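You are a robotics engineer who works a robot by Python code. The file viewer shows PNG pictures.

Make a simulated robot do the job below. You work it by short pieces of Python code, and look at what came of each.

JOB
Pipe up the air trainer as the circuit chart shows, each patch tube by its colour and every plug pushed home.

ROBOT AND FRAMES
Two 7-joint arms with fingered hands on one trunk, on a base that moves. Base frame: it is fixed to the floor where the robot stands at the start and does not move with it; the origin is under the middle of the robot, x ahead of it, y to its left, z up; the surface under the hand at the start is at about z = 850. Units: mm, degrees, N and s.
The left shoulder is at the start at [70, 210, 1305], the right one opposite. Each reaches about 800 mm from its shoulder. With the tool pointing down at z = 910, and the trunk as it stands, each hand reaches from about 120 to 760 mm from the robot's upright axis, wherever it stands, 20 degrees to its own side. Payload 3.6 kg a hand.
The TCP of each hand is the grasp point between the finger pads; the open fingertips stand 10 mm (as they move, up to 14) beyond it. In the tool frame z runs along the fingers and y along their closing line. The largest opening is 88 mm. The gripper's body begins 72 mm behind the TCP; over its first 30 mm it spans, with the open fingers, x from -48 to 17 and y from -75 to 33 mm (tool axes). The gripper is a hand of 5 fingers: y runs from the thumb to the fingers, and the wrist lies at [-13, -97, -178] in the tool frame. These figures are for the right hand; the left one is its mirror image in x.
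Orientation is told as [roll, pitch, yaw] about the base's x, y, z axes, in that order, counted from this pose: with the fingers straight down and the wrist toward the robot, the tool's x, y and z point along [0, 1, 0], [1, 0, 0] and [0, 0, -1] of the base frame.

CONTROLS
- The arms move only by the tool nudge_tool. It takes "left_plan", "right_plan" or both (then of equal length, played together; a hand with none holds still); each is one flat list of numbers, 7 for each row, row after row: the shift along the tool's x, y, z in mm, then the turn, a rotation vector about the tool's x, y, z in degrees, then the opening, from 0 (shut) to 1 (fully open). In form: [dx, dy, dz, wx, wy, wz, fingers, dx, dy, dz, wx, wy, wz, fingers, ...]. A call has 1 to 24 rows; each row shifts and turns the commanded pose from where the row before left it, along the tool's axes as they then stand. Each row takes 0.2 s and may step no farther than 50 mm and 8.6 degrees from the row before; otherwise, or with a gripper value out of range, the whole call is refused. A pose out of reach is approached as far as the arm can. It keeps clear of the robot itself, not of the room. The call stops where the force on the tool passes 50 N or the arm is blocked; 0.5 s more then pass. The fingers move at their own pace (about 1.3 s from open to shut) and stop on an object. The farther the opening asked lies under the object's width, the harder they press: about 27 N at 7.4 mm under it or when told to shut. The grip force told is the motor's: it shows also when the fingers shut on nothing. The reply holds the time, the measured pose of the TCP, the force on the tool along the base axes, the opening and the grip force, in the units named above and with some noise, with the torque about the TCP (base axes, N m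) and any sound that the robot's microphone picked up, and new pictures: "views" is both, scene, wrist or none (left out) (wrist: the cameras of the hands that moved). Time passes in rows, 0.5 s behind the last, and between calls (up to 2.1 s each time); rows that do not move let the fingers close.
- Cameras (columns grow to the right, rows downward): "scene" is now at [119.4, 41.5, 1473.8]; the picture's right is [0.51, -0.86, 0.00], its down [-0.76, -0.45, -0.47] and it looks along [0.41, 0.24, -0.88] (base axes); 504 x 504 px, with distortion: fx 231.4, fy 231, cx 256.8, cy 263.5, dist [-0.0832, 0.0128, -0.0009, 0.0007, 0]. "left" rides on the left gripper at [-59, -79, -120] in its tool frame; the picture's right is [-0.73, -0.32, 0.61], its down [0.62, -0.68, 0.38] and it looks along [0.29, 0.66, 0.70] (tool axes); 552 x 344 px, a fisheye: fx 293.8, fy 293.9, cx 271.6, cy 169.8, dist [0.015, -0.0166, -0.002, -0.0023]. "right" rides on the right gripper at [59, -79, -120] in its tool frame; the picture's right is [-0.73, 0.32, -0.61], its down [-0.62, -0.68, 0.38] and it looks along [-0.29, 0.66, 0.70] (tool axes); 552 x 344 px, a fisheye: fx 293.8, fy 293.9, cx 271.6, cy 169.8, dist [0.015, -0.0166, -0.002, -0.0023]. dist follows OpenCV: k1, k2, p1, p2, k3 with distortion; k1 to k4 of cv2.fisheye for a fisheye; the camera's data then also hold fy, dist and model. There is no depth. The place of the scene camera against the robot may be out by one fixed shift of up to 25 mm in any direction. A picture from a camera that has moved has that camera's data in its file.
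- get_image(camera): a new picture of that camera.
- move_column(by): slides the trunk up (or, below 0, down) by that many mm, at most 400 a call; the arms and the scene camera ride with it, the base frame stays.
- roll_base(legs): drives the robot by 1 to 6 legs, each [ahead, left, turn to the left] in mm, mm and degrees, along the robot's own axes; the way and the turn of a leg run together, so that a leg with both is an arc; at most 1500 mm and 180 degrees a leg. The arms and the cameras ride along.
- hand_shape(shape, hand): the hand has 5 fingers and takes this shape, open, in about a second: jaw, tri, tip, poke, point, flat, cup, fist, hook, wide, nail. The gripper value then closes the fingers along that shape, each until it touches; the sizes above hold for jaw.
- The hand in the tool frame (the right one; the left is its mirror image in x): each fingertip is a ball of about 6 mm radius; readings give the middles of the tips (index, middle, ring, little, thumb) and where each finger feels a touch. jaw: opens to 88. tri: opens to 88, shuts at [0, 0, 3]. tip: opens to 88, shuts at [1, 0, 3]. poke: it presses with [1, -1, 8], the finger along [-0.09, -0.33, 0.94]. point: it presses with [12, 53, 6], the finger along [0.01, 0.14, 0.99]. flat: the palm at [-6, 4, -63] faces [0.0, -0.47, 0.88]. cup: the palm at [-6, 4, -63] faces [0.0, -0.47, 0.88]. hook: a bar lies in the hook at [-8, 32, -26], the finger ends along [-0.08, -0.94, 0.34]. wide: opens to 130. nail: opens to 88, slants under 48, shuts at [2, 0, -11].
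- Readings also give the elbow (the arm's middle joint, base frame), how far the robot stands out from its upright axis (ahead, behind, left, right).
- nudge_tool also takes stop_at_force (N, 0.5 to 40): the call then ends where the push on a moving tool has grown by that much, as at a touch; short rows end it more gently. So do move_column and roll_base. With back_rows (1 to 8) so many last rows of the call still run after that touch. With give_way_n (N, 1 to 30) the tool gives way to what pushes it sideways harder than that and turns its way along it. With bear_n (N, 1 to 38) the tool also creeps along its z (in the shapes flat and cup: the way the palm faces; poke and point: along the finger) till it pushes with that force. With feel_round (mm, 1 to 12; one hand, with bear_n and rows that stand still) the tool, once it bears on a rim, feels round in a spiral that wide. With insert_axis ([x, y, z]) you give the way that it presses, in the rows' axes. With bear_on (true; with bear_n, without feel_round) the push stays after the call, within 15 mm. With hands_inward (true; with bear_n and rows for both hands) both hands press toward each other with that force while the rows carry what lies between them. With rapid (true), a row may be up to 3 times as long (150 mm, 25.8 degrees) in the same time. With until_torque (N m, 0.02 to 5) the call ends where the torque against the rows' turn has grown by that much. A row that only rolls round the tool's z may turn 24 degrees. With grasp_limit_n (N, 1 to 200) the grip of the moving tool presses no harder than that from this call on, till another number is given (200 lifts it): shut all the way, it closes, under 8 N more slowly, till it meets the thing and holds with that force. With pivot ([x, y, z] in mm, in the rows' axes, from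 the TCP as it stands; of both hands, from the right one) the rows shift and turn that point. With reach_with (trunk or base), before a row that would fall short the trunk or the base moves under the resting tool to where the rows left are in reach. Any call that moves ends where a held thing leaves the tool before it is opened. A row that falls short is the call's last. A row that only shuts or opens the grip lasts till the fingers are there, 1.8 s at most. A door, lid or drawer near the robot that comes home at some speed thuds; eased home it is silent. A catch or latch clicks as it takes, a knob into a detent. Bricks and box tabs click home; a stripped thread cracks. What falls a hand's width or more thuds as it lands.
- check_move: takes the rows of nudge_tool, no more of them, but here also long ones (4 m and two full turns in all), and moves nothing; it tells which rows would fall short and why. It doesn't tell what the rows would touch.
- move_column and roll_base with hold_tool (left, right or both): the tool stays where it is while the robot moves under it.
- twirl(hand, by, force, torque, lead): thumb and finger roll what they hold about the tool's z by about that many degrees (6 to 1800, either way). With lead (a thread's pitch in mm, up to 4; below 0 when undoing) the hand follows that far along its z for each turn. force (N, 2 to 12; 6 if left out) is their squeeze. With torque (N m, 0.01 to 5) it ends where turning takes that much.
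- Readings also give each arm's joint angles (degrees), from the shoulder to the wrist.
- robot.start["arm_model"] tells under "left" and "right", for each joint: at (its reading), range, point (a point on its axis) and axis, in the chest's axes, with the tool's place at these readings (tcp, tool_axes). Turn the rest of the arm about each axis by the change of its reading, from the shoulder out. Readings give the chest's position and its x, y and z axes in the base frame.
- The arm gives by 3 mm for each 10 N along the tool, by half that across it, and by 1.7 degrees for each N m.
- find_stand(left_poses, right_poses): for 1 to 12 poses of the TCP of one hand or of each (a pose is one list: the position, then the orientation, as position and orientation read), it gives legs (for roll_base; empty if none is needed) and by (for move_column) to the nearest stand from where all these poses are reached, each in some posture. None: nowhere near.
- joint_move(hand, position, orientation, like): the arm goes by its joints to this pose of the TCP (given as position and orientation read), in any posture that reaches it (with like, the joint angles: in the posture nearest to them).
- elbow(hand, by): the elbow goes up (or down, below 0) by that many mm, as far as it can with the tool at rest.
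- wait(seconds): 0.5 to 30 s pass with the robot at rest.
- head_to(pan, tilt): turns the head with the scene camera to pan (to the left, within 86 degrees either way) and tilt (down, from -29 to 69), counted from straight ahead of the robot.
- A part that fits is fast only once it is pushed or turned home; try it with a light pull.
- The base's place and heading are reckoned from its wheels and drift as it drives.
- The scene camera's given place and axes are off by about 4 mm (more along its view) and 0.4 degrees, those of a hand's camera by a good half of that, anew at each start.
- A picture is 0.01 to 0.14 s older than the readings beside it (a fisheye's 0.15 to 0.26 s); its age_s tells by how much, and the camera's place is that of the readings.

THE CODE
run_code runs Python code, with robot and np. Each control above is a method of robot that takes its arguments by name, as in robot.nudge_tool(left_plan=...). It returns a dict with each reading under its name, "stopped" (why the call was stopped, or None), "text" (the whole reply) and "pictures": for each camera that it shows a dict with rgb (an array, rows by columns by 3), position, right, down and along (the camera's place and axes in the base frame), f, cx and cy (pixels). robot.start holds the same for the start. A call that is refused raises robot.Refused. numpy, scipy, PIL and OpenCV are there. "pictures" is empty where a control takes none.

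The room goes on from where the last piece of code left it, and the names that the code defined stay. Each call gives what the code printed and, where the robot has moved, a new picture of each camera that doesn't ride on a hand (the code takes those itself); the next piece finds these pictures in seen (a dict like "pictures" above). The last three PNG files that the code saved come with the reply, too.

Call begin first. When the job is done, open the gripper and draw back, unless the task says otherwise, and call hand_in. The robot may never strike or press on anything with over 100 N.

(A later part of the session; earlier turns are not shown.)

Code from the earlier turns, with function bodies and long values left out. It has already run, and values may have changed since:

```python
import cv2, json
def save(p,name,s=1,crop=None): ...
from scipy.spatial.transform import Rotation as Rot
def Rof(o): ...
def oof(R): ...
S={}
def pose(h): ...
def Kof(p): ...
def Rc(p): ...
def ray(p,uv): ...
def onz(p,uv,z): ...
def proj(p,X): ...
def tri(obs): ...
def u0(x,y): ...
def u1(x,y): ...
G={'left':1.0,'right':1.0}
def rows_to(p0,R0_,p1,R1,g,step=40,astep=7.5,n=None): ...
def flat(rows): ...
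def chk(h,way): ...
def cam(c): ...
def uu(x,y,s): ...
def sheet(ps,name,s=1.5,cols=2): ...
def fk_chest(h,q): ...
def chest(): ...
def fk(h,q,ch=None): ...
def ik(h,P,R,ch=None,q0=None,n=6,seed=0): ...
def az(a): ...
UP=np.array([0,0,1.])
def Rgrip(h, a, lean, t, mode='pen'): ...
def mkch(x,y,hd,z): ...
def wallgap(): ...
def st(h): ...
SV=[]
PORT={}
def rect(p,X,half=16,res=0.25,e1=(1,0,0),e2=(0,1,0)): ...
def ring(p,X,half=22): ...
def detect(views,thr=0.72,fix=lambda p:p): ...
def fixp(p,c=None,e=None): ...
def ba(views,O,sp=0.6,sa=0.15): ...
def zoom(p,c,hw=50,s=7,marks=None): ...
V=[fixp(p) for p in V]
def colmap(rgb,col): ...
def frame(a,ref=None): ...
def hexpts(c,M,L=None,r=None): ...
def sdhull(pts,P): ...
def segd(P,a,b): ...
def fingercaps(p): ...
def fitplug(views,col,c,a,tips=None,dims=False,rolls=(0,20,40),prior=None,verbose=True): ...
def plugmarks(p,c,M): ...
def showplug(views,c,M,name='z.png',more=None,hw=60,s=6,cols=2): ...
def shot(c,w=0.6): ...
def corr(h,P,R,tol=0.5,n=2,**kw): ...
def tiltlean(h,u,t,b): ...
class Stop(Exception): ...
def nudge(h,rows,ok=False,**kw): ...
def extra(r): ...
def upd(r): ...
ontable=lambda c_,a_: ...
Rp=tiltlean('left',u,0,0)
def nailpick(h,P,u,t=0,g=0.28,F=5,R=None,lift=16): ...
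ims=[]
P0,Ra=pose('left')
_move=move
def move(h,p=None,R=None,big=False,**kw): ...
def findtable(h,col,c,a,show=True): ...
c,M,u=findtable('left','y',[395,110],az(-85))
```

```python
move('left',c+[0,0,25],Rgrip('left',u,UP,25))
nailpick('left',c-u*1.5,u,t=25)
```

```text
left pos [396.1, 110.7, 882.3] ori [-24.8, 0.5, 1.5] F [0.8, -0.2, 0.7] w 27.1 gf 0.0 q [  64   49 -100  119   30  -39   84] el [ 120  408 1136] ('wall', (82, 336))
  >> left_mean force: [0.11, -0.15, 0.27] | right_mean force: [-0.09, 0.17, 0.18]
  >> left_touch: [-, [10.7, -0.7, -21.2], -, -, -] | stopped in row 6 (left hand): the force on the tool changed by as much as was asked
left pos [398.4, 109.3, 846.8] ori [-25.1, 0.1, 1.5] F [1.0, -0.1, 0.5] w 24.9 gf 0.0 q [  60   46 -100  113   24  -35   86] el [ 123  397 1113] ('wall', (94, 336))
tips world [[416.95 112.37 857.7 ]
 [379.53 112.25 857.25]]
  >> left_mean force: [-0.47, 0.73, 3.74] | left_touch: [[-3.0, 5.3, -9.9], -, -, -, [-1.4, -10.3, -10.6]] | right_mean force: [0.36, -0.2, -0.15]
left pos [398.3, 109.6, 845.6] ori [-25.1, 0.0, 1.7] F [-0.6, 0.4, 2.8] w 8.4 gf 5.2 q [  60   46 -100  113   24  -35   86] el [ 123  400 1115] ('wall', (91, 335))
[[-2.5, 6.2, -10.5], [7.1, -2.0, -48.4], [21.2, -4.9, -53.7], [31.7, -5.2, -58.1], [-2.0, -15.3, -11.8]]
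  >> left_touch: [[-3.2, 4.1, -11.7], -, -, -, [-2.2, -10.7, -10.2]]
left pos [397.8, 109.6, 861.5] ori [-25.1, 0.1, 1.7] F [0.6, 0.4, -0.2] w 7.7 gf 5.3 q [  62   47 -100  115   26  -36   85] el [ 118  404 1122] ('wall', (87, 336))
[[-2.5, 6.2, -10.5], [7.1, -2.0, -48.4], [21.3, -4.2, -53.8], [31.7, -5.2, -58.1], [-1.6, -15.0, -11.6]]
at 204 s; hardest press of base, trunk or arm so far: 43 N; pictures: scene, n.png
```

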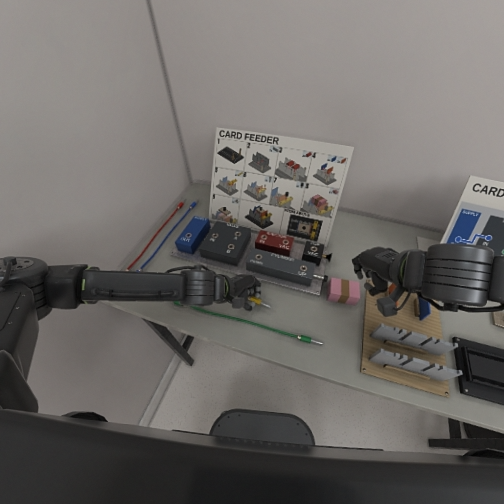

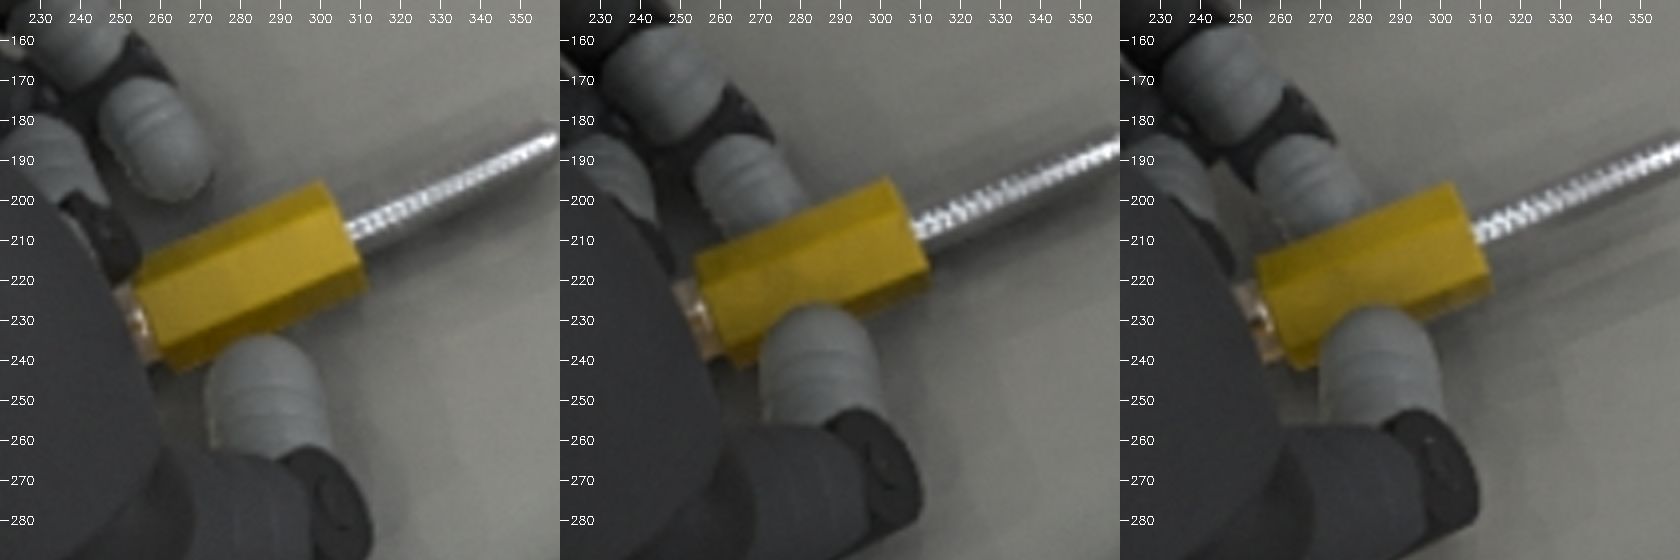

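```python
ims=[]
for P,o in [([398,110,885],[5,0,-10]),([405,110,905],[35,0,-30]),([415,110,920],[62,0,-55])]:
    move('left',P,o,astep=5,step=10); pl=shot('left'); ims.append(zoom(pl,(300,210),80,3.5 and 3)[0])
pr=shot('right',0)
sheet(ims,'n.png',1.15,3); save(pr,'q.png',2)
save(cam('scene'),'s.png',4,(90,130,370,350))
```

```text
>> left_touch: [[-2.7, 3.8, -10.8], -, -, -, [-2.0, -10.9, -10.4]]
left pos [399.5, 110.6, 884.5] ori [5.3, -0.2, -10.2] F [-0.1, -0.2, -0.5] w 7.6 gf 5.2 q [  73   37 -106  122   25  -65   72] el [ 180  377 1152] ('wall', (121, 406))
  >> left_touch: [[-2.3, 4.5, -11.1], -, -, -, [-1.9, -10.9, -10.3]]
left pos [404.4, 109.1, 904.8] ori [34.8, 0.0, -29.9] F [0.2, 0.3, -1.2] w 7.6 gf 5.1 q [  79   28 -117  125   12  -79   57] el [ 223  343 1167] ('wall', (160, 448))
  >> left_touch: [[-3.5, 4.4, -10.4], -, -, -, [-1.7, -9.8, -10.1]]
left pos [414.7, 110.2, 919.4] ori [62.1, -0.2, -55.0] F [0.3, 0.4, 0.0] w 7.5 gf 4.7 q [  70   34 -120  127  -22  -73   32] el [ 183  368 1131] ('wall', (130, 420))
at 213 s; hardest press of base, trunk or arm so far: 43 N; pictures: scene, n.png, q.png, s.png
```

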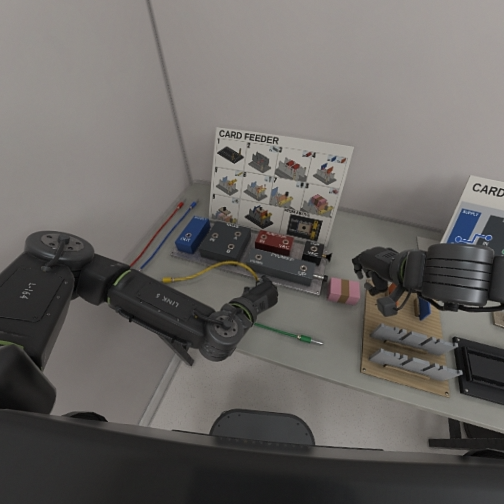

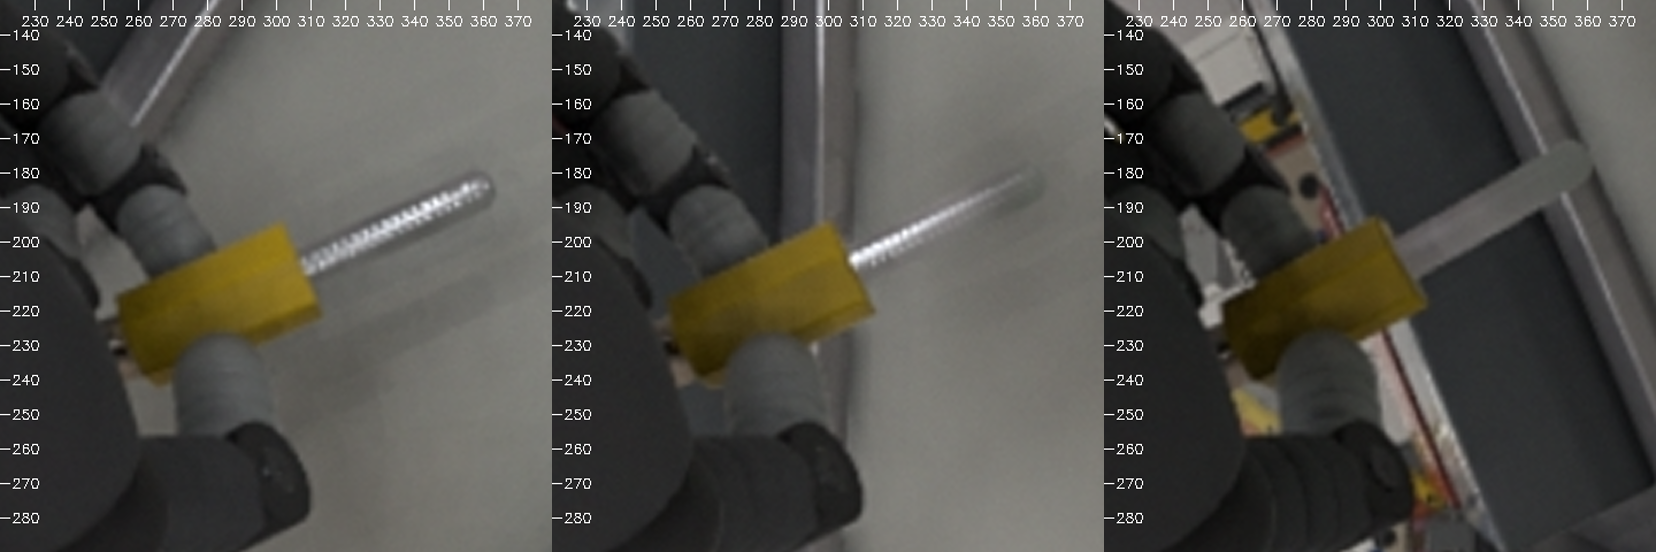

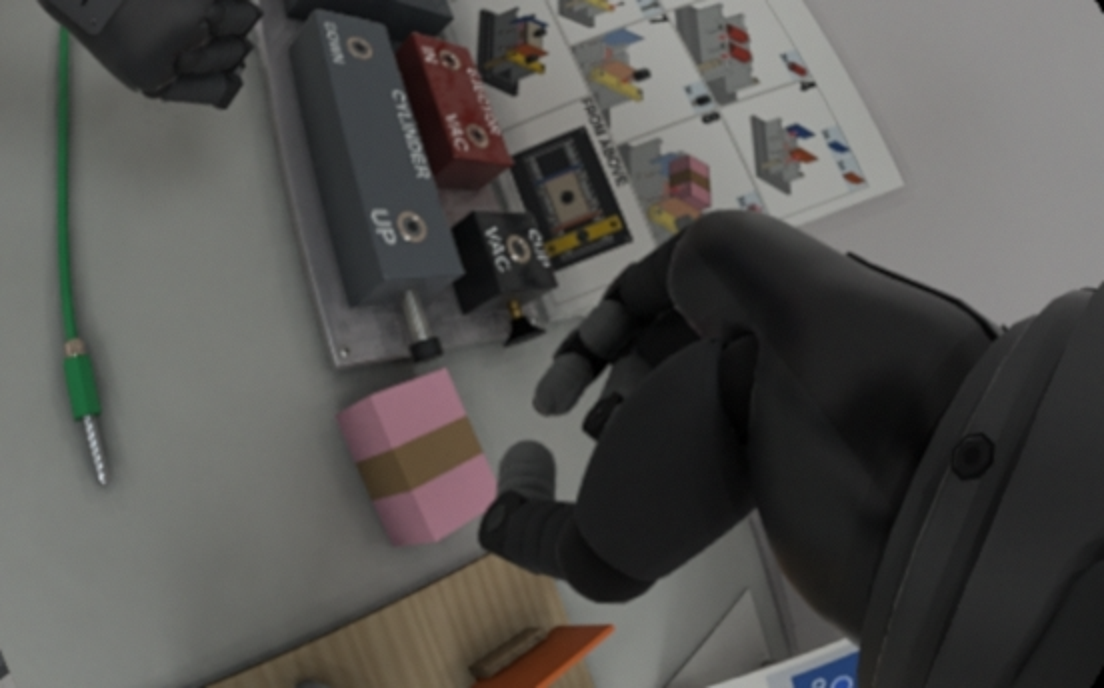

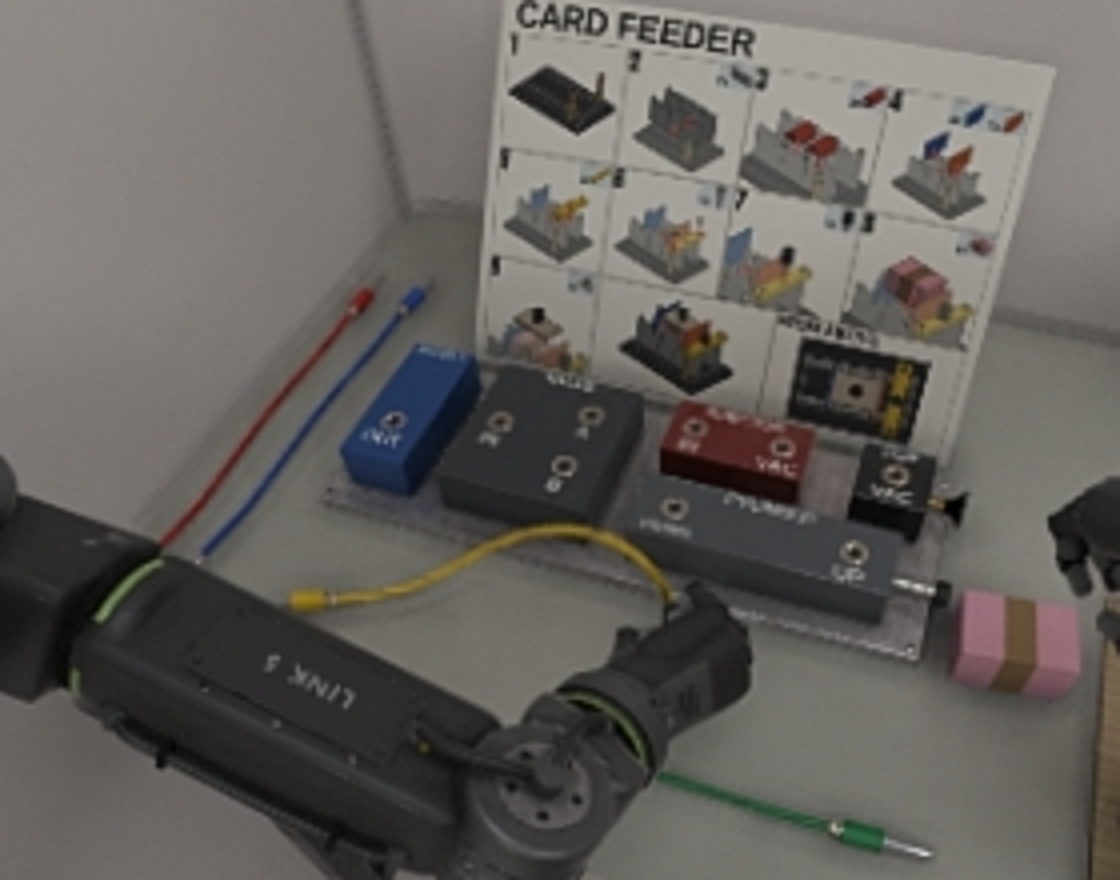

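```python
F6=[fixp(p) for p in SV]
TR,e=tri([(F6[6],uu(682,151,1.4)),(pr,uu(904,185,2)),(F6[3],uu(886-773,661-482,1.4))]); print('card TR',TR,e)
TL,e=tri([(F6[0],uu(124,46,1.4)),(F6[7],uu(1381-773,74,1.4)),(V[0],uu(123,316,2.5))]); print('card TL',TL,e)
r1=fixp(dict(pr,cam=None))
print('card BR',onz(F6[7],uu(1100-773,436,1.4),850),onz(pr,uu(560,325,2),850))
print('plate FR',onz(pr,uu(337,367,2),856),'plate FL',onz(V[0],uu(495,832,2.5),856),'cyl FR top',onz(pr,uu(378,280,2),901),'pink',onz(pr,[uu(445,369,2),uu(497,485,2)],895))
```

```text
card TR [ 829.48    9.3  1117.71] [0.9, 0.7, 0.6]
card TL [ 773.47  423.92 1115.8 ] [1.7, 2.4, 0.8]
card BR [705.04 -17.71 850.  ] [696.04 -11.61 850.  ]
plate FR [495.24 -37.3  856.  ] plate FL [436.24 432.72 856.  ] cyl FR top [501.66  -6.61 901.  ] pink [[ 536.18  -52.59  895.  ]
 [ 551.39 -117.16  895.  ]]
at 213 s; hardest press of base, trunk or arm so far: 43 N; pictures: none, as the robot has not moved
```

```python
TO=np.array([495.,-37,850]); TF=az(7.1); TLf=az(97.1)
cn=np.cross(TL-TR,np.array([668.,-10,850])-TR); cn/=np.linalg.norm(cn); cn*=-np.sign(cn[0])
def boxd(X,lo,hi):
    q=np.c_[(X-TO)@TF,(X-TO)@TLf,X[:,2]]; d=np.maximum(np.array(lo)-q,q-np.array(hi)); return np.linalg.norm(np.maximum(d,0),axis=1)+np.minimum(d.max(1),0)
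def envd(X):
    X=np.array(X,float).reshape(-1,3); s=(X-TO)@TLf
    card=np.maximum((X-TR)@cn,np.maximum(s-520,50-s-20))
    D={'table':np.where((X-TO)@TF>-215,X[:,2]-850,np.hypot(np.maximum(X[:,2]-850,0),(X-TO)@TF+215)),'trainer':boxd(X,[10,25,800],[165,465,902]),'card':card,'wall':(567+0.12*(X[:,0]-130)-X[:,1])*.99,'back':335-(X-TO)@TF,
       'pink':boxd(X,[-10,-90,800],[55,-15,898]),'board':boxd(X,[-160,-800,800],[110,-100,935]),'chart':boxd(X,[130,-700,800],[330,-290,1100])}
    return D
SPH=np.array([[0,0,-8,12],[2,22,-22,13],[0,-28,-22,13],[-18,10,-38,24],[-8,15,-62,28],[-8,-18,-62,28],[-14,-15,-90,35],[-13,-50,-120,42],[-13,-97,-178,60],[59,-79,-120,27],[35,-72,-130,22]],float)
def hsph(h,P,R):
    s=SPH.copy()
    if h=='left': s[:,0]*=-1
    return s[:,:3]@R.T+P,s[:,3]
def armsph(h,q):
    p,R,pts=fk(h,q); return np.array([pts[3]+(pts[5]-pts[3])*k for k in(0,.25,.5,.75)]+[(pts[1]+pts[3])/2]),np.array([72,55,52,50,60.])
def clear(h,P,R,skip=0,other=True,oP=None):
    X,r=hsph(h,np.array(P,float),R); D=envd(X[skip:]); out={k:float((v-r[skip:]).min()) for k,v in D.items()}
    if other:
        o='left' if h=='right' else 'right'; Y,s=hsph(o,*(oP or pose(o)))
        if oP is None:
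            Y2,s2=armsph(o,S[o+'_joint angles']); Y=np.vstack([Y,Y2]); s=np.r_[s,s2]
        out['other']=float((np.linalg.norm(X[:,None]-Y[None],axis=2)-r[:,None]-s[None]).min())
    return out
def pathclear(h,P,R,skip=0):
    p0,Ra=pose(h); rv=Rot.from_matrix(Ra.T@R).as_rotvec(); m={}
    for k in np.linspace(0,1,13)[1:]:
        for n,v in clear(h,p0+(np.array(P)-p0)*k,Ra@Rot.from_rotvec(rv*k).as_matrix(),skip).items(): m[n]=min(m.get(n,1e9),v)
    return m
def go(h,P,R=None,mg=8,skip=0,**kw):
    R=pose(h)[1] if R is None else (Rof(R) if np.shape(R)==(3,) else R)
    m=pathclear(h,P,R,skip); bad={k:round(v) for k,v in m.items() if v<mg}
    if bad: raise Stop('clearance %s'%bad)
    return move(h,P,R,**kw)
def camat(h,P,R):
    # virtual picture record for a hand pose
    t,Ra=REF[h]['tool'][h]; q=dict(REF[h]); T=R@Ra.T
    q.update(position=P+T@(REF[h]['position']-t),right=T@REF[h]['right'],down=T@REF[h]['down'],along=T@REF[h]['along']); return q
REF={'left':pl,'right':pr}
go('right',[520,-330,1060],[0,0,20])
go('left',[415,20,935],step=15)
go('left',[440,-50,950],[62,0,-60],step=15)
save(cam('scene'),'s.png',4,(90,130,410,350))
```

```text
>> left_touch: [[-3.0, 4.3, -11.6], -, -, -, [-2.3, -9.7, -10.4]]
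right pos [519.9, -327.4, 1059.6] ori [0.1, 0.2, 20.0] F [0.3, -0.4, 0.1] w 9.9 gf 0.1 q [ 104  105 -100  130 -108   61 -151] el [ 203 -554 1215] 
  >> left_touch: [[-2.7, 3.2, -11.7], -, -, -, [-2.3, -10.1, -10.2]]
left pos [413.4, 22.2, 935.0] ori [62.3, -0.1, -54.9] F [0.1, 0.3, 0.2] w 7.5 gf 5.0 q [ 48  23 -98 124 -23 -79  10] el [ 173  301 1035] ('wall', (196, 507))
  >> left_touch: [[-3.4, 2.8, -11.6], -, -, -, [-2.0, -10.6, -10.2]]
left pos [441.5, -49.1, 949.8] ori [61.7, -0.1, -59.9] F [0.0, -0.6, -0.4] w 7.5 gf 5.6 q [ 34  11 -82 116 -22 -72  -9] el [158 229 981] ('wall', (267, 565))
at 219 s; hardest press of base, trunk or arm so far: 43 N; pictures: scene, s.png
```

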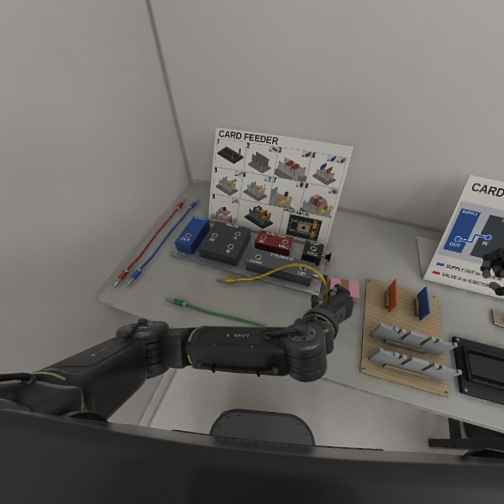

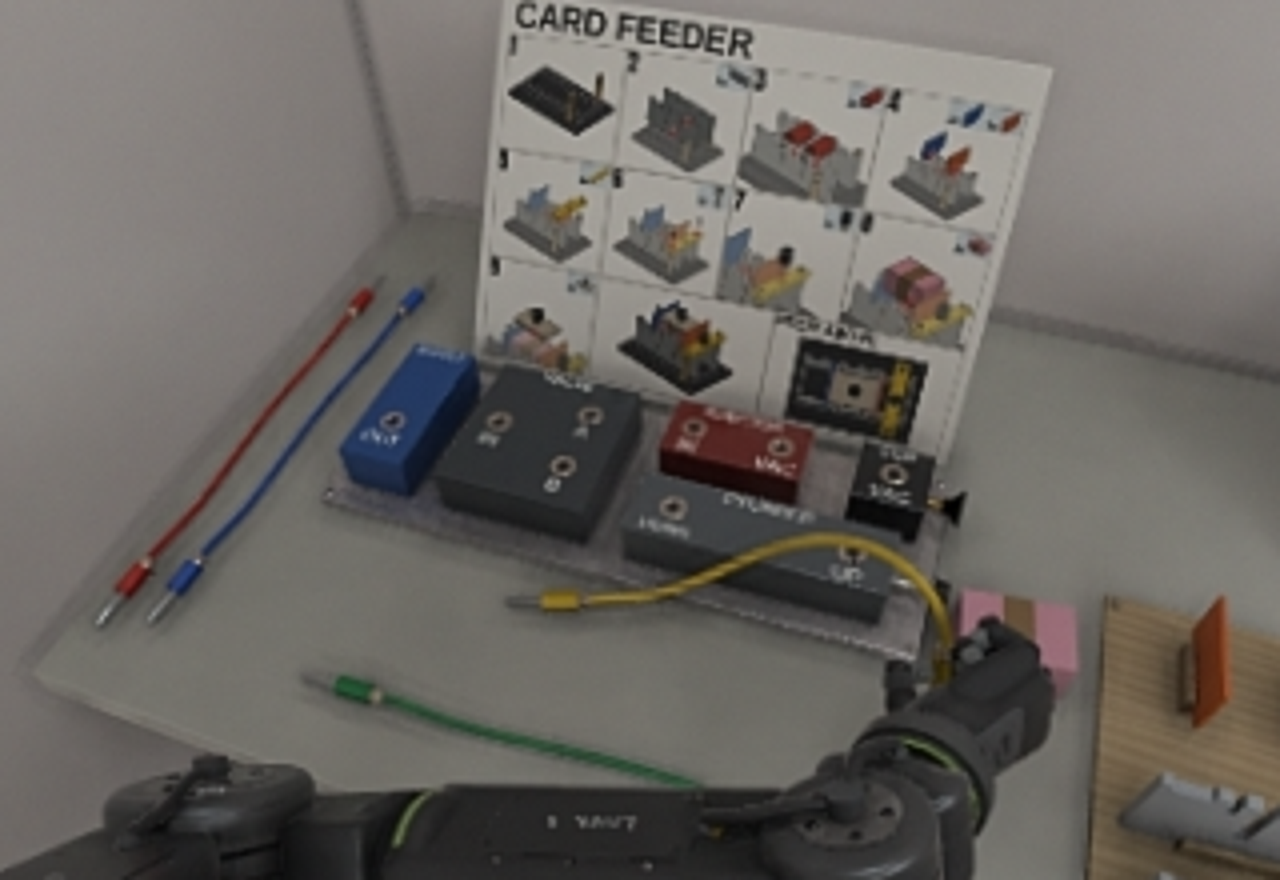

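```python
def inhand_guess(h,t):
    tp=np.array(S[h+'_fingertips']); mid=(tp[0]+tp[4])/2; sx=-1 if h=='left' else 1
    a=np.array([sx*np.cos(np.radians(t)),0,np.sin(np.radians(t))]); return mid+a*1.5,a
ct,at=inhand_guess('left',28)
def hoverpose(h,port,ct,at,gap,R=None):
    R=pose(h)[1] if R is None else R
    a=R@at; ax=np.cross(a,-UP); R=Rot.from_rotvec(ax/max(np.linalg.norm(ax),1e-9)*np.arctan2(np.linalg.norm(ax),-a[2])).as_matrix()@R
    return np.array(port)+UP*(gap+43)-R@ct,R
P,R=hoverpose('left',PORT['CUP'],ct,at,12); print(P,oof(R),clear('left',P-[0,0,42],R,1))
go('left',[500,-20,P[2]+5],R,step=15); go('left',P,R,step=15)
def planview(h,target,azs,dists=(170,200,240),els=(15,25,35),n=1500,avoid=None,seed=0,mg=25,top=6):
    rs=np.random.RandomState(seed); sg=1 if h=='right' else -1; out=[]; target=np.array(target)
    for k in range(n):
        a_=rs.uniform(*azs); el=rs.uniform(min(els),max(els)); d=rs.uniform(min(dists),max(dists))
        C=target+d*(az(a_)*np.cos(np.radians(el))+UP*np.sin(np.radians(el)))
        px=(rs.uniform(70,190),rs.uniform(70,280)); px=px if h=='right' else (551-px[0],px[1])
        q=camat(h,np.zeros(3),np.eye(3)); v=ray(q,px); w=(target-C)/d
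        R=Rot.align_vectors([w],[v])[0].as_matrix(); R=Rot.from_rotvec(w*rs.uniform(-np.pi,np.pi)).as_matrix()@R
        if R[2,2]>-0.35: continue
        P=C-R@q['position']; cl=clear(h,P,R)
        m=min(cl.values())
        if avoid is not None:
            X,r=hsph(h,P,R); m=min(m,(np.linalg.norm(X[:,None]-np.array(avoid)[None],axis=2)-r[:,None]).min())
        if m<mg: continue
        out.append((d+el*2+np.degrees(Rot.from_matrix(pose(h)[1].T@R).magnitude())*.7-min(m,50),P,R,(round(a_),round(el),round(d)),round(m)))
    out.sort(key=lambda x:x[0]); res=[]
    for o in out[:25]:
        q,e,m=ik(h,o[1],o[2],q0=np.array(S[h+'_joint angles']))
        if e<.5 and m>6:
            X,r=armsph(h,q); am=min((v-r).min() for v in envd(X).values())
            if am>20: res.append((o[1],o[2])); print(len(res)-1,o[1].round(),oof(o[2]).round(),o[3],'clear',o[4],'arm',round(am),'jm',round(m),q.round())
        if len(res)>=top: break
    return res
VW=planview('right',PORT['CUP']+[0,0,20],(265,295))
```

```text
[620.    24.2  953.86] [ 62.    0.  -59.9] {'table': 39.09875914161353, 'trainer': 7.053632705984523, 'card': 69.25130854882974, 'wall': 506.2027278239582, 'back': 198.59122340293555, 'pink': 38.859149748623096, 'board': 84.30507314939857, 'chart': 276.11855380424987, 'other': 287.069458517929}
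  >> left_touch: [[-2.4, 3.0, -10.4], -, -, -, [-1.6, -10.5, -9.9]]
left pos [499.1, -20.1, 957.2] ori [62.2, 0.0, -59.9] F [-0.4, 0.3, -1.1] w 7.9 gf 4.9 q [ 39  12 -77 110 -15 -65 -11] el [ 179  243 1004] ('wall', (255, 543))
  >> left_touch: [[-2.9, 5.0, -10.7], -, -, -, [-1.6, -10.4, -11.0]]
left pos [620.8, 21.7, 954.0] ori [62.2, 0.0, -59.9] F [-0.2, -0.4, -0.1] w 7.3 gf 5.0 q [ 49   7 -72  84  -4 -46 -14] el [ 227  231 1042] ('wall', (273, 515))
0 [698. -29. 912.] [ 26. -17.  52.] (279, 33, 172) clear 29 arm 49 jm 10 [  84.   28. -137.   43. -151.  -42.  -82.]
1 [689. -22. 936.] [ 15. -37.  65.] (270, 25, 178) clear 27 arm 39 jm 21 [  81.   34. -126.   51. -143.  -46. -113.]
2 [706. -30. 974.] [-24. -35.  89.] (268, 26, 181) clear 36 arm 46 jm 22 [  86.   44. -119.   69. -141.  -29. -150.]
3 [687. -44. 928.] [-12. -23.  86.] (267, 23, 188) clear 33 arm 47 jm 11 [  92.   36. -136.   64. -149.  -32. -129.]
4 [680. -16. 998.] [-22. -44.  95.] (265, 28, 188) clear 41 arm 43 jm 24 [  86.   43. -121.   68. -139.  -41. -148.]
5 [677. -25. 932.] [ 18. -25.  67.] (271, 32, 184) clear 30 arm 45 jm 12 [  87.   31. -135.   51. -150.  -46.  -99.]
at 223 s; hardest press of base, trunk or arm so far: 43 N; pictures: scene
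```

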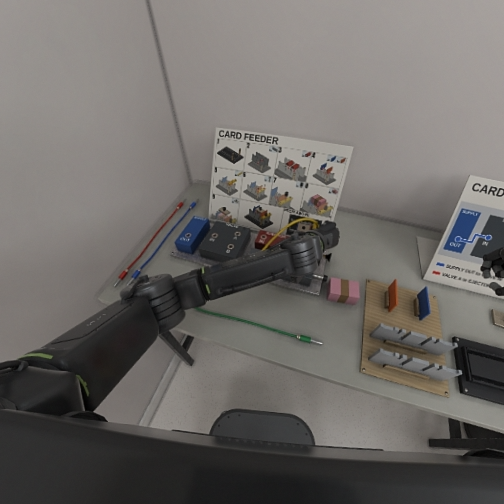

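```python
VW=planview('right',PORT['CUP']+[0,0,20],(262,290),dists=(210,260),els=(15,30),mg=55,n=2500)
pl=shot('left'); save(pl,'l.png',2.5)
```

```text
at 224 s; hardest press of base, trunk or arm so far: 43 N; pictures: scene, l.png
```

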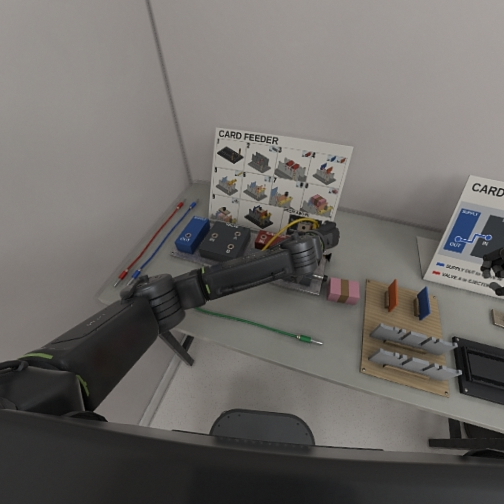

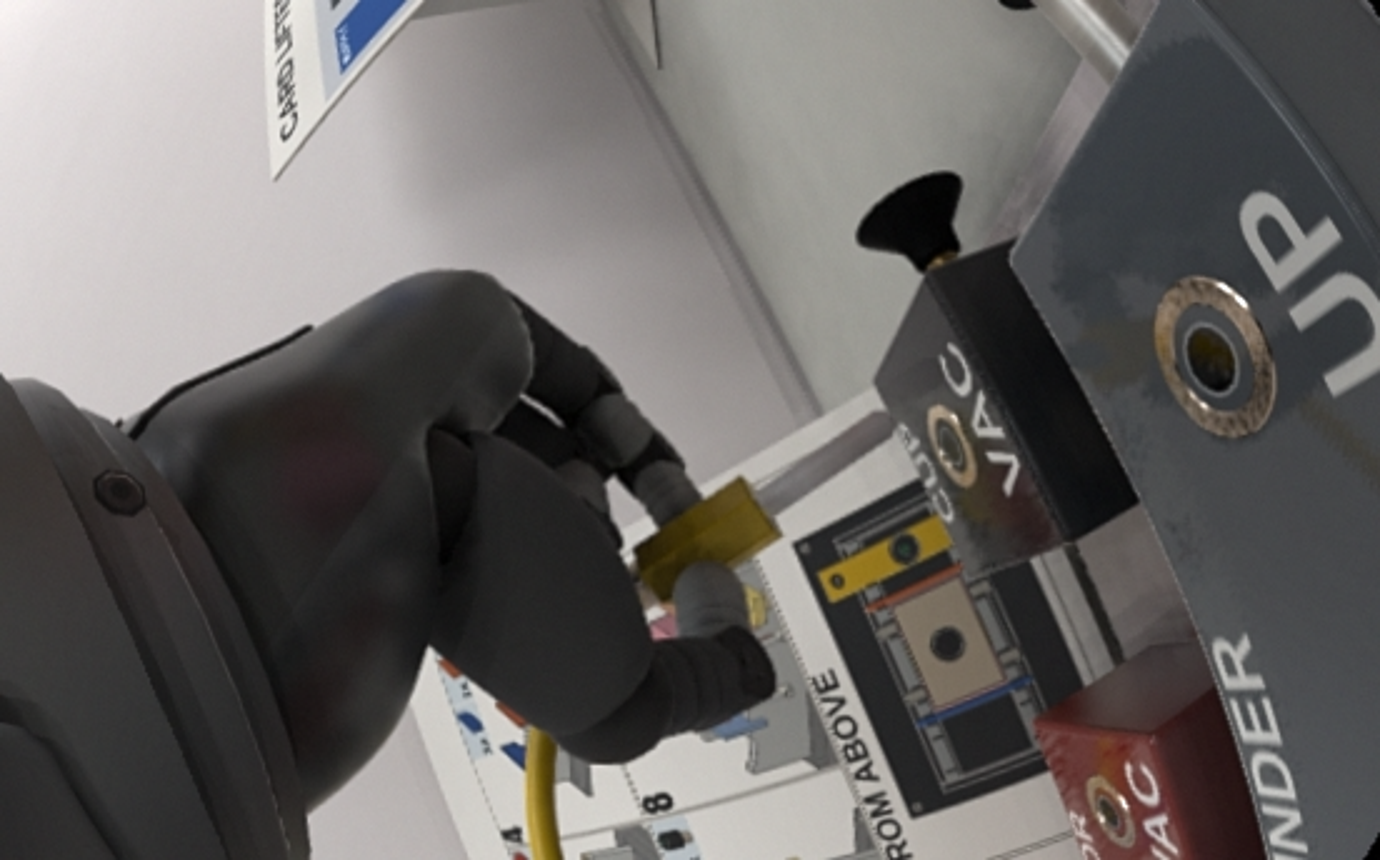

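```python
Pv,Rv=np.array([680.,-75,985]),Rof([-24,-35,89]); print(clear('right',Pv,Rv))
go('right',[600,-180,1040],[-10,-15,55]); go('right',Pv,Rv,step=25)
pl=shot('left'); pr=shot('right',0); save(pr,'r.png',2.5)
Pl,Rl=pose('left')
c,M=fitplug([pl,pr],'y',Pl+Rl@ct,Rl@at)
def ringmarks(X): 
    t=np.linspace(0,2*np.pi,40); return lambda p:[(proj(p,np.array(X)+9*np.c_[np.cos(t),np.sin(t),0*t]),(0,255,0)),(proj(p,X),(0,255,0))]
showplug([pl,pr],c,M,more=ringmarks(PORT['CUP']),hw=85,s=4)
```

```text
{'table': 122.40317762410564, 'trainer': 114.44598721411651, 'card': 77.17941030045975, 'wall': 679.5788028441708, 'back': 133.38053006692888, 'pink': 104.4405891919086, 'board': 47.829807022626255, 'chart': 13.284928790273796, 'other': 60.78340281791945}
  >> left_touch: [[-3.4, 2.8, -10.6], -, -, -, [-1.6, -9.4, -11.2]]
right pos [601.4, -180.9, 1041.4] ori [-10.0, -15.1, 54.8] F [-0.2, -0.5, 0.7] w 9.9 gf 0.1 q [  99   81 -108  118 -114   30 -167] el [ 321 -509 1239] 
  >> left_touch: [[-3.0, 2.8, -11.4], -, -, -, [-1.3, -10.5, -11.5]]
right pos [680.3, -74.4, 983.0] ori [-24.1, -34.9, 89.4] F [-0.5, 0.7, -1.2] w 9.9 gf 0.1 q [  98   50 -137   80 -126  -33 -162] el [ 423 -392 1243] 
fit cost 0.0080 c [610.91  19.11 953.62] a [-0.68 -0.1  -0.72] az -171.6 el -46.4 dims [26.    6.94]
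crop origin (np.int64(218), np.int64(119), 4)
crop origin (np.int64(53), np.int64(3), 4)
at 228 s; hardest press of base, trunk or arm so far: 43 N; pictures: scene, r.png, z.png
```

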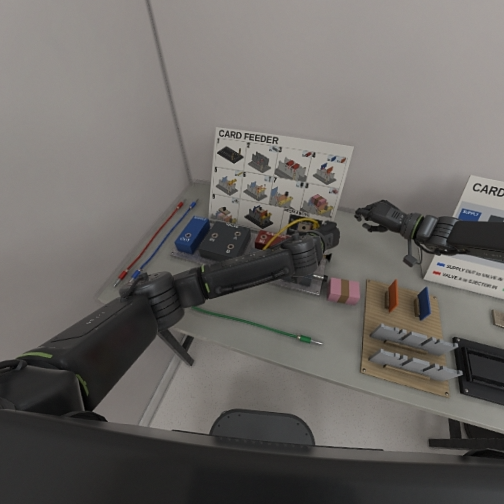

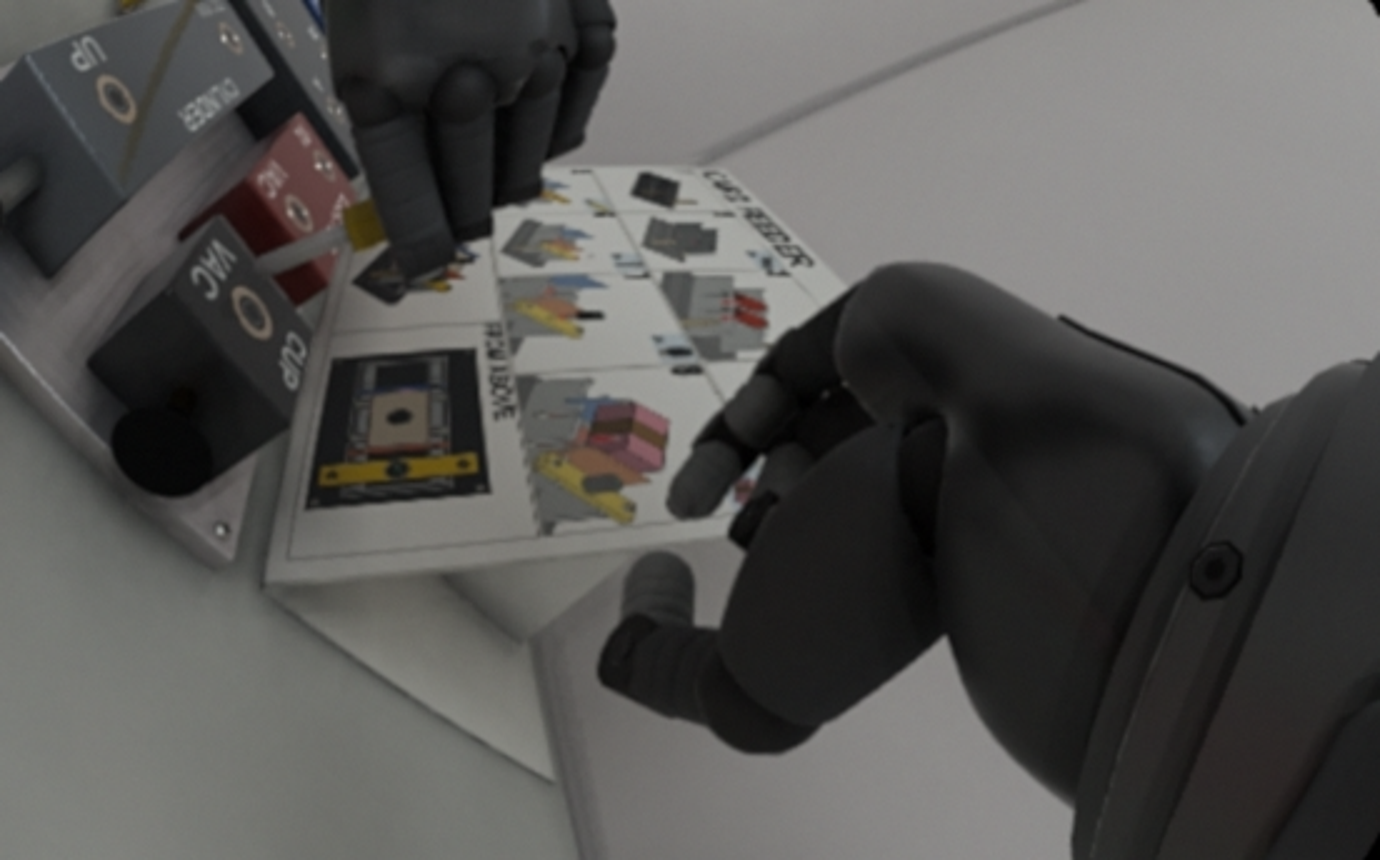

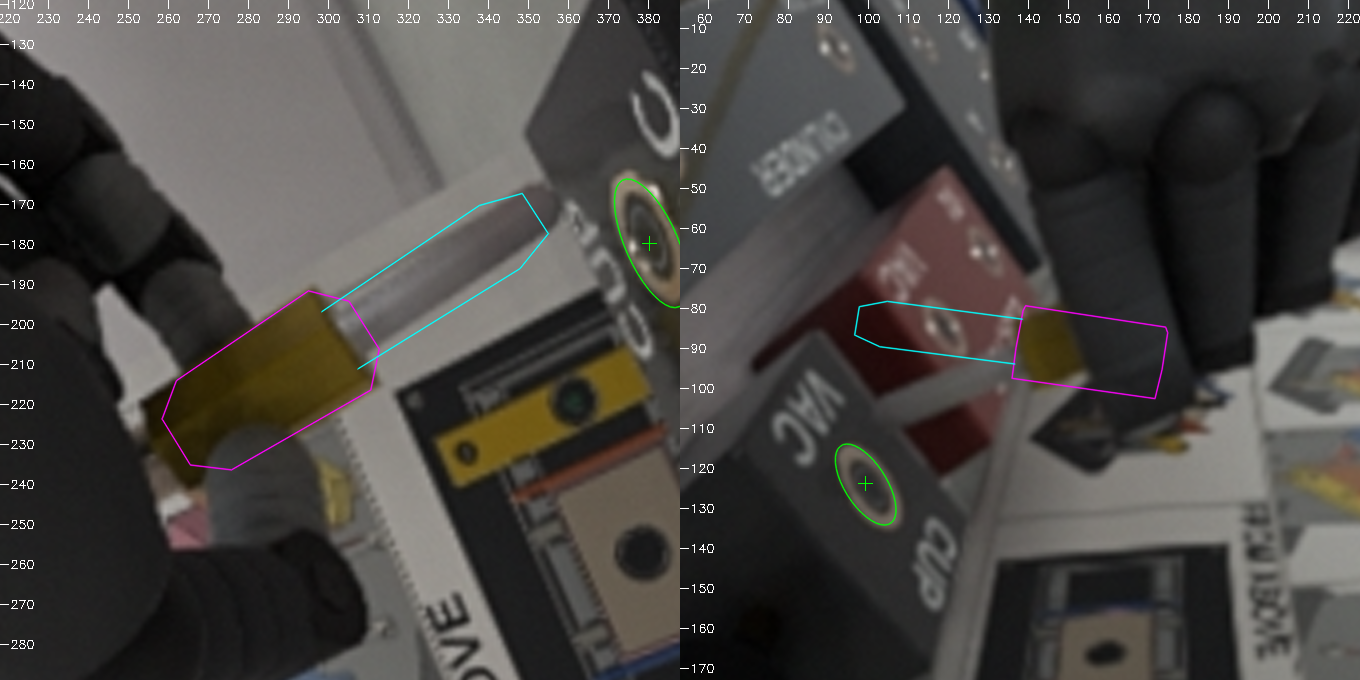

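```python
def manplug(views,bases,tips):
    B,e1=tri(list(zip(views,bases))); T,e2=tri(list(zip(views,tips))); a=(T-B); L=np.linalg.norm(a); a/=L
    print('base',B,e1,'tip',T,e2,'len %.1f'%L,'a',a.round(3),'tilt %.1f'%np.degrees(np.arccos(-a[2])))
    return T-a*43,frame(a)
c,M=manplug([pl,pr],[(304,203),(140,92)],[(358.5,168.5),(101,106)])
print('in tool',Rl.T@(c-Pl),Rl.T@M[:,2])
showplug([pl,pr],c,M,more=ringmarks(PORT['CUP']),hw=60,s=6)
```

```text
base [605.22  17.59 943.65] [0.6, 0.6] tip [596.42  13.49 914.52] [0.7, 0.7] len 30.7 a [-0.29 -0.13 -0.95] tilt 18.4
in tool [-5.77 -3.9  -9.89] [-0.99 -0.03  0.16]
crop origin (np.int64(244), np.int64(143), 6)
crop origin (np.int64(78), np.int64(33), 6)
at 228 s; hardest press of base, trunk or arm so far: 43 N; pictures: z.png
```

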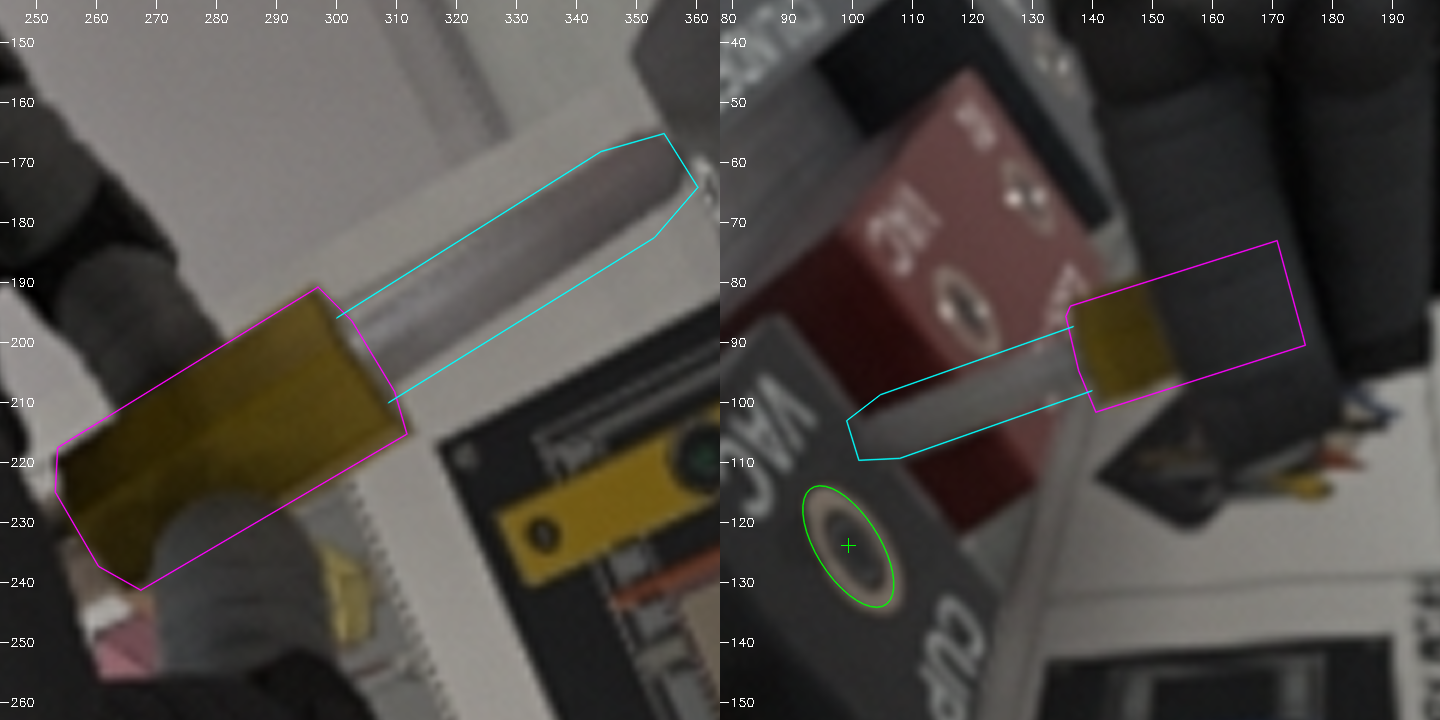

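```python
ct,at=Rl.T@(c-Pl),Rl.T@M[:,2]
def tippose(h,tipw,ct,at,R): return np.array(tipw)-R@(ct+at*43)
def alignR(R,at,frac=1.0):
    a=R@at; ax=np.cross(a,-UP); return Rot.from_rotvec(frac*ax/max(np.linalg.norm(ax),1e-9)*np.arctan2(np.linalg.norm(ax),-a[2])).as_matrix()@R
def look2(port,h='left',hw=50,s=7):
    global pl,pr
    pl=shot('left'); pr=shot('right',0); P,R=pose(h)
    showplug([pl,pr],P+R@ct,frame(R@at),more=ringmarks(port),hw=hw,s=s)
def showplug(views,c,M,name='z.png',more=None,hw=60,s=6,cols=2):
    ims=[]
    for p in views:
        im,o=zoom(p,proj(p,c+M[:,2]*24),hw,s,plugmarks(p,c,M)+(more(p) if more else [])); ims.append(im)
        print('model base px',proj(p,c+M[:,2]*13).round(1),'tip px',proj(p,c+M[:,2]*43).round(1))
    sheet(ims,name,1,min(cols,len(ims)))
def plugmarks(p,c,M):
    hp=proj(p,hexpts(c,M)); h=hp[cv2.convexHull(hp.astype(np.float32),returnPoints=False).ravel()]; a=M[:,2]
    s=np.cross(a,c-p['position']); s/=np.linalg.norm(s); b=c+a*13; t=b+a*(30-3.5); w=np.cross(s,(c-p['position'])/np.linalg.norm(c-p['position'])); w*=np.sign(w@a)
    arc=[t+3.5*(np.cos(k)*s+np.sin(k)*w) for k in np.linspace(0,np.pi,9)]
    return [(np.vstack([h,h[:1]]),(255,0,255)),(proj(p,[b+3.5*s]+arc+[b-3.5*s]),(0,255,255))]
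R=alignR(Rl,at,0.55); P=tippose('left',PORT['CUP']+[0,0,3],ct,at,R); print(P,oof(R),clear('left',P-[0,0,15],R,3))
move('left',P,R,step=6,astep=4); corr('left',P,R,n=1)
look2(PORT['CUP'])
```

```text
[625.21  27.07 949.25] [ 72.3   -0.89 -59.98] {'table': 36.292407332530956, 'trainer': 0.7278225372001366, 'card': 87.96262784156134, 'wall': 508.5103744612362, 'back': 198.45016578200676, 'pink': 49.21652677766842, 'board': 86.96090834904732, 'chart': 276.54647932876804, 'other': 71.3698798350633}
  >> left_touch: [[-2.5, 3.1, -10.4], -, -, -, [-1.9, -9.5, -11.5]]
left pos [624.5, 27.4, 948.7] ori [72.2, -1.0, -60.1] F [0.2, 0.2, 0.4] w 8.5 gf 4.8 q [ 45   7 -72  81 -22 -40  -8] el [ 211  225 1024] ('wall', (277, 514))
  >> left_touch: [[-2.7, 4.1, -11.4], -, -, -, [-1.9, -10.0, -10.6]]
model base px [304.3 204.5] tip px [357.4 171.1]
model base px [134.5 103.6] tip px [101.4 121.3]
at 231 s; hardest press of base, trunk or arm so far: 43 N; pictures: scene, z.png
```

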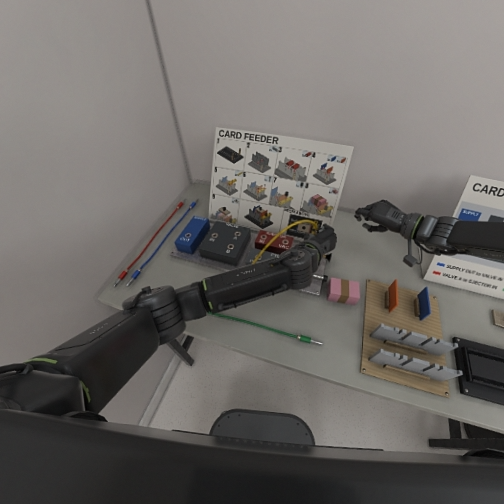

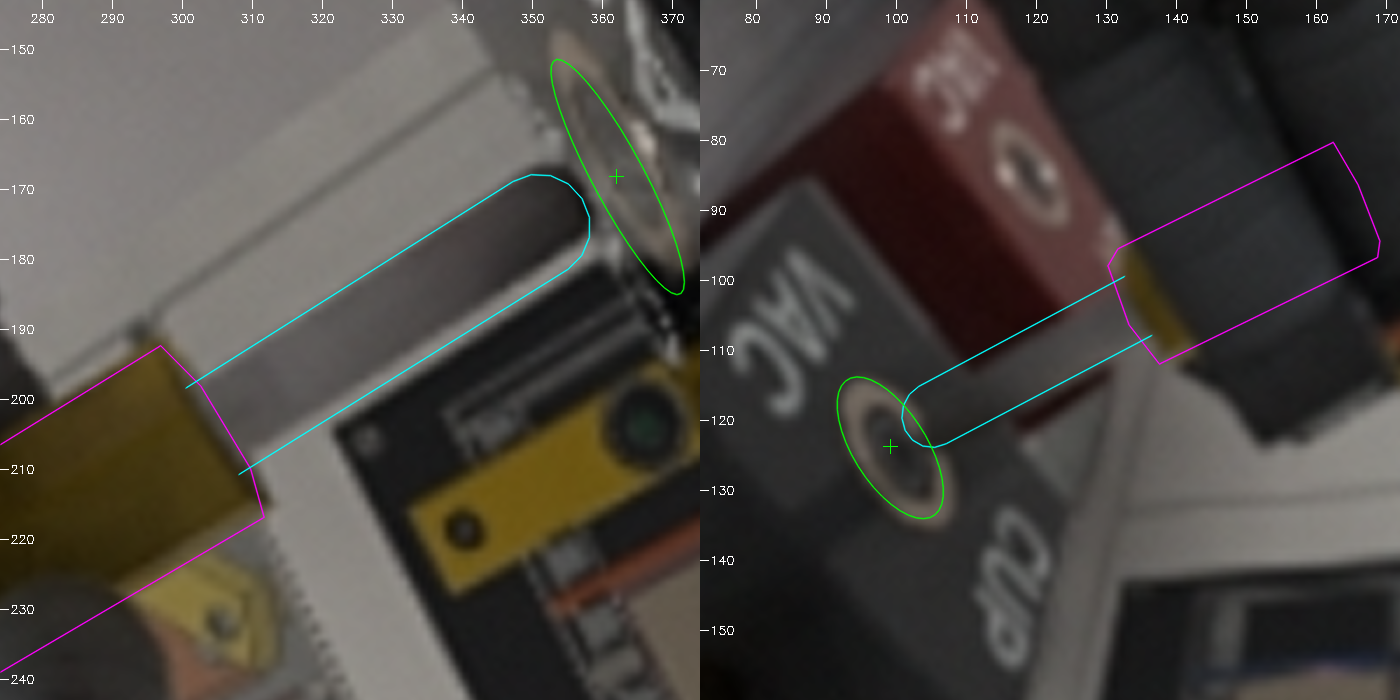

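```python
Pl,Rl=pose('left')
r=move('left',Pl+(Rl@at)*1+[0,0,-6],step=2,stop_at_force=2.5)
# grip point straight over the hole, 10 mm in
R=pose('left')[1]; P=PORT['CUP']+UP*(43-10)-R@ct
r=move('left',P,R,step=2,stop_at_force=3)
at=R.T@-UP
look2(PORT['CUP'])
```

```text
>> left_touch: [[-2.8, 3.0, -10.3], -, -, -, [-1.9, -9.7, -11.5]]
left pos [625.1, 27.0, 940.8] ori [72.2, -1.0, -60.1] F [-0.7, -0.9, -0.4] w 8.5 gf 4.9 q [ 44   6 -72  80 -23 -39  -8] el [ 211  224 1022] ('wall', (277, 515))
  >> left_touch: [[-3.5, 3.0, -10.1], -, -, -, [-2.4, -10.3, -11.5]]
left pos [619.4, 25.1, 936.4] ori [72.2, -1.0, -60.1] F [0.2, 0.3, -0.5] w 8.5 gf 5.3 q [ 44   7 -72  81 -24 -40  -7] el [ 205  219 1017] ('wall', (282, 517))
model base px [305.3 205.6] tip px [359.7 176.3]
model base px [118.3 109.2] tip px [ 90. 130.]
at 234 s; hardest press of base, trunk or arm so far: 43 N; pictures: scene, z.png
```

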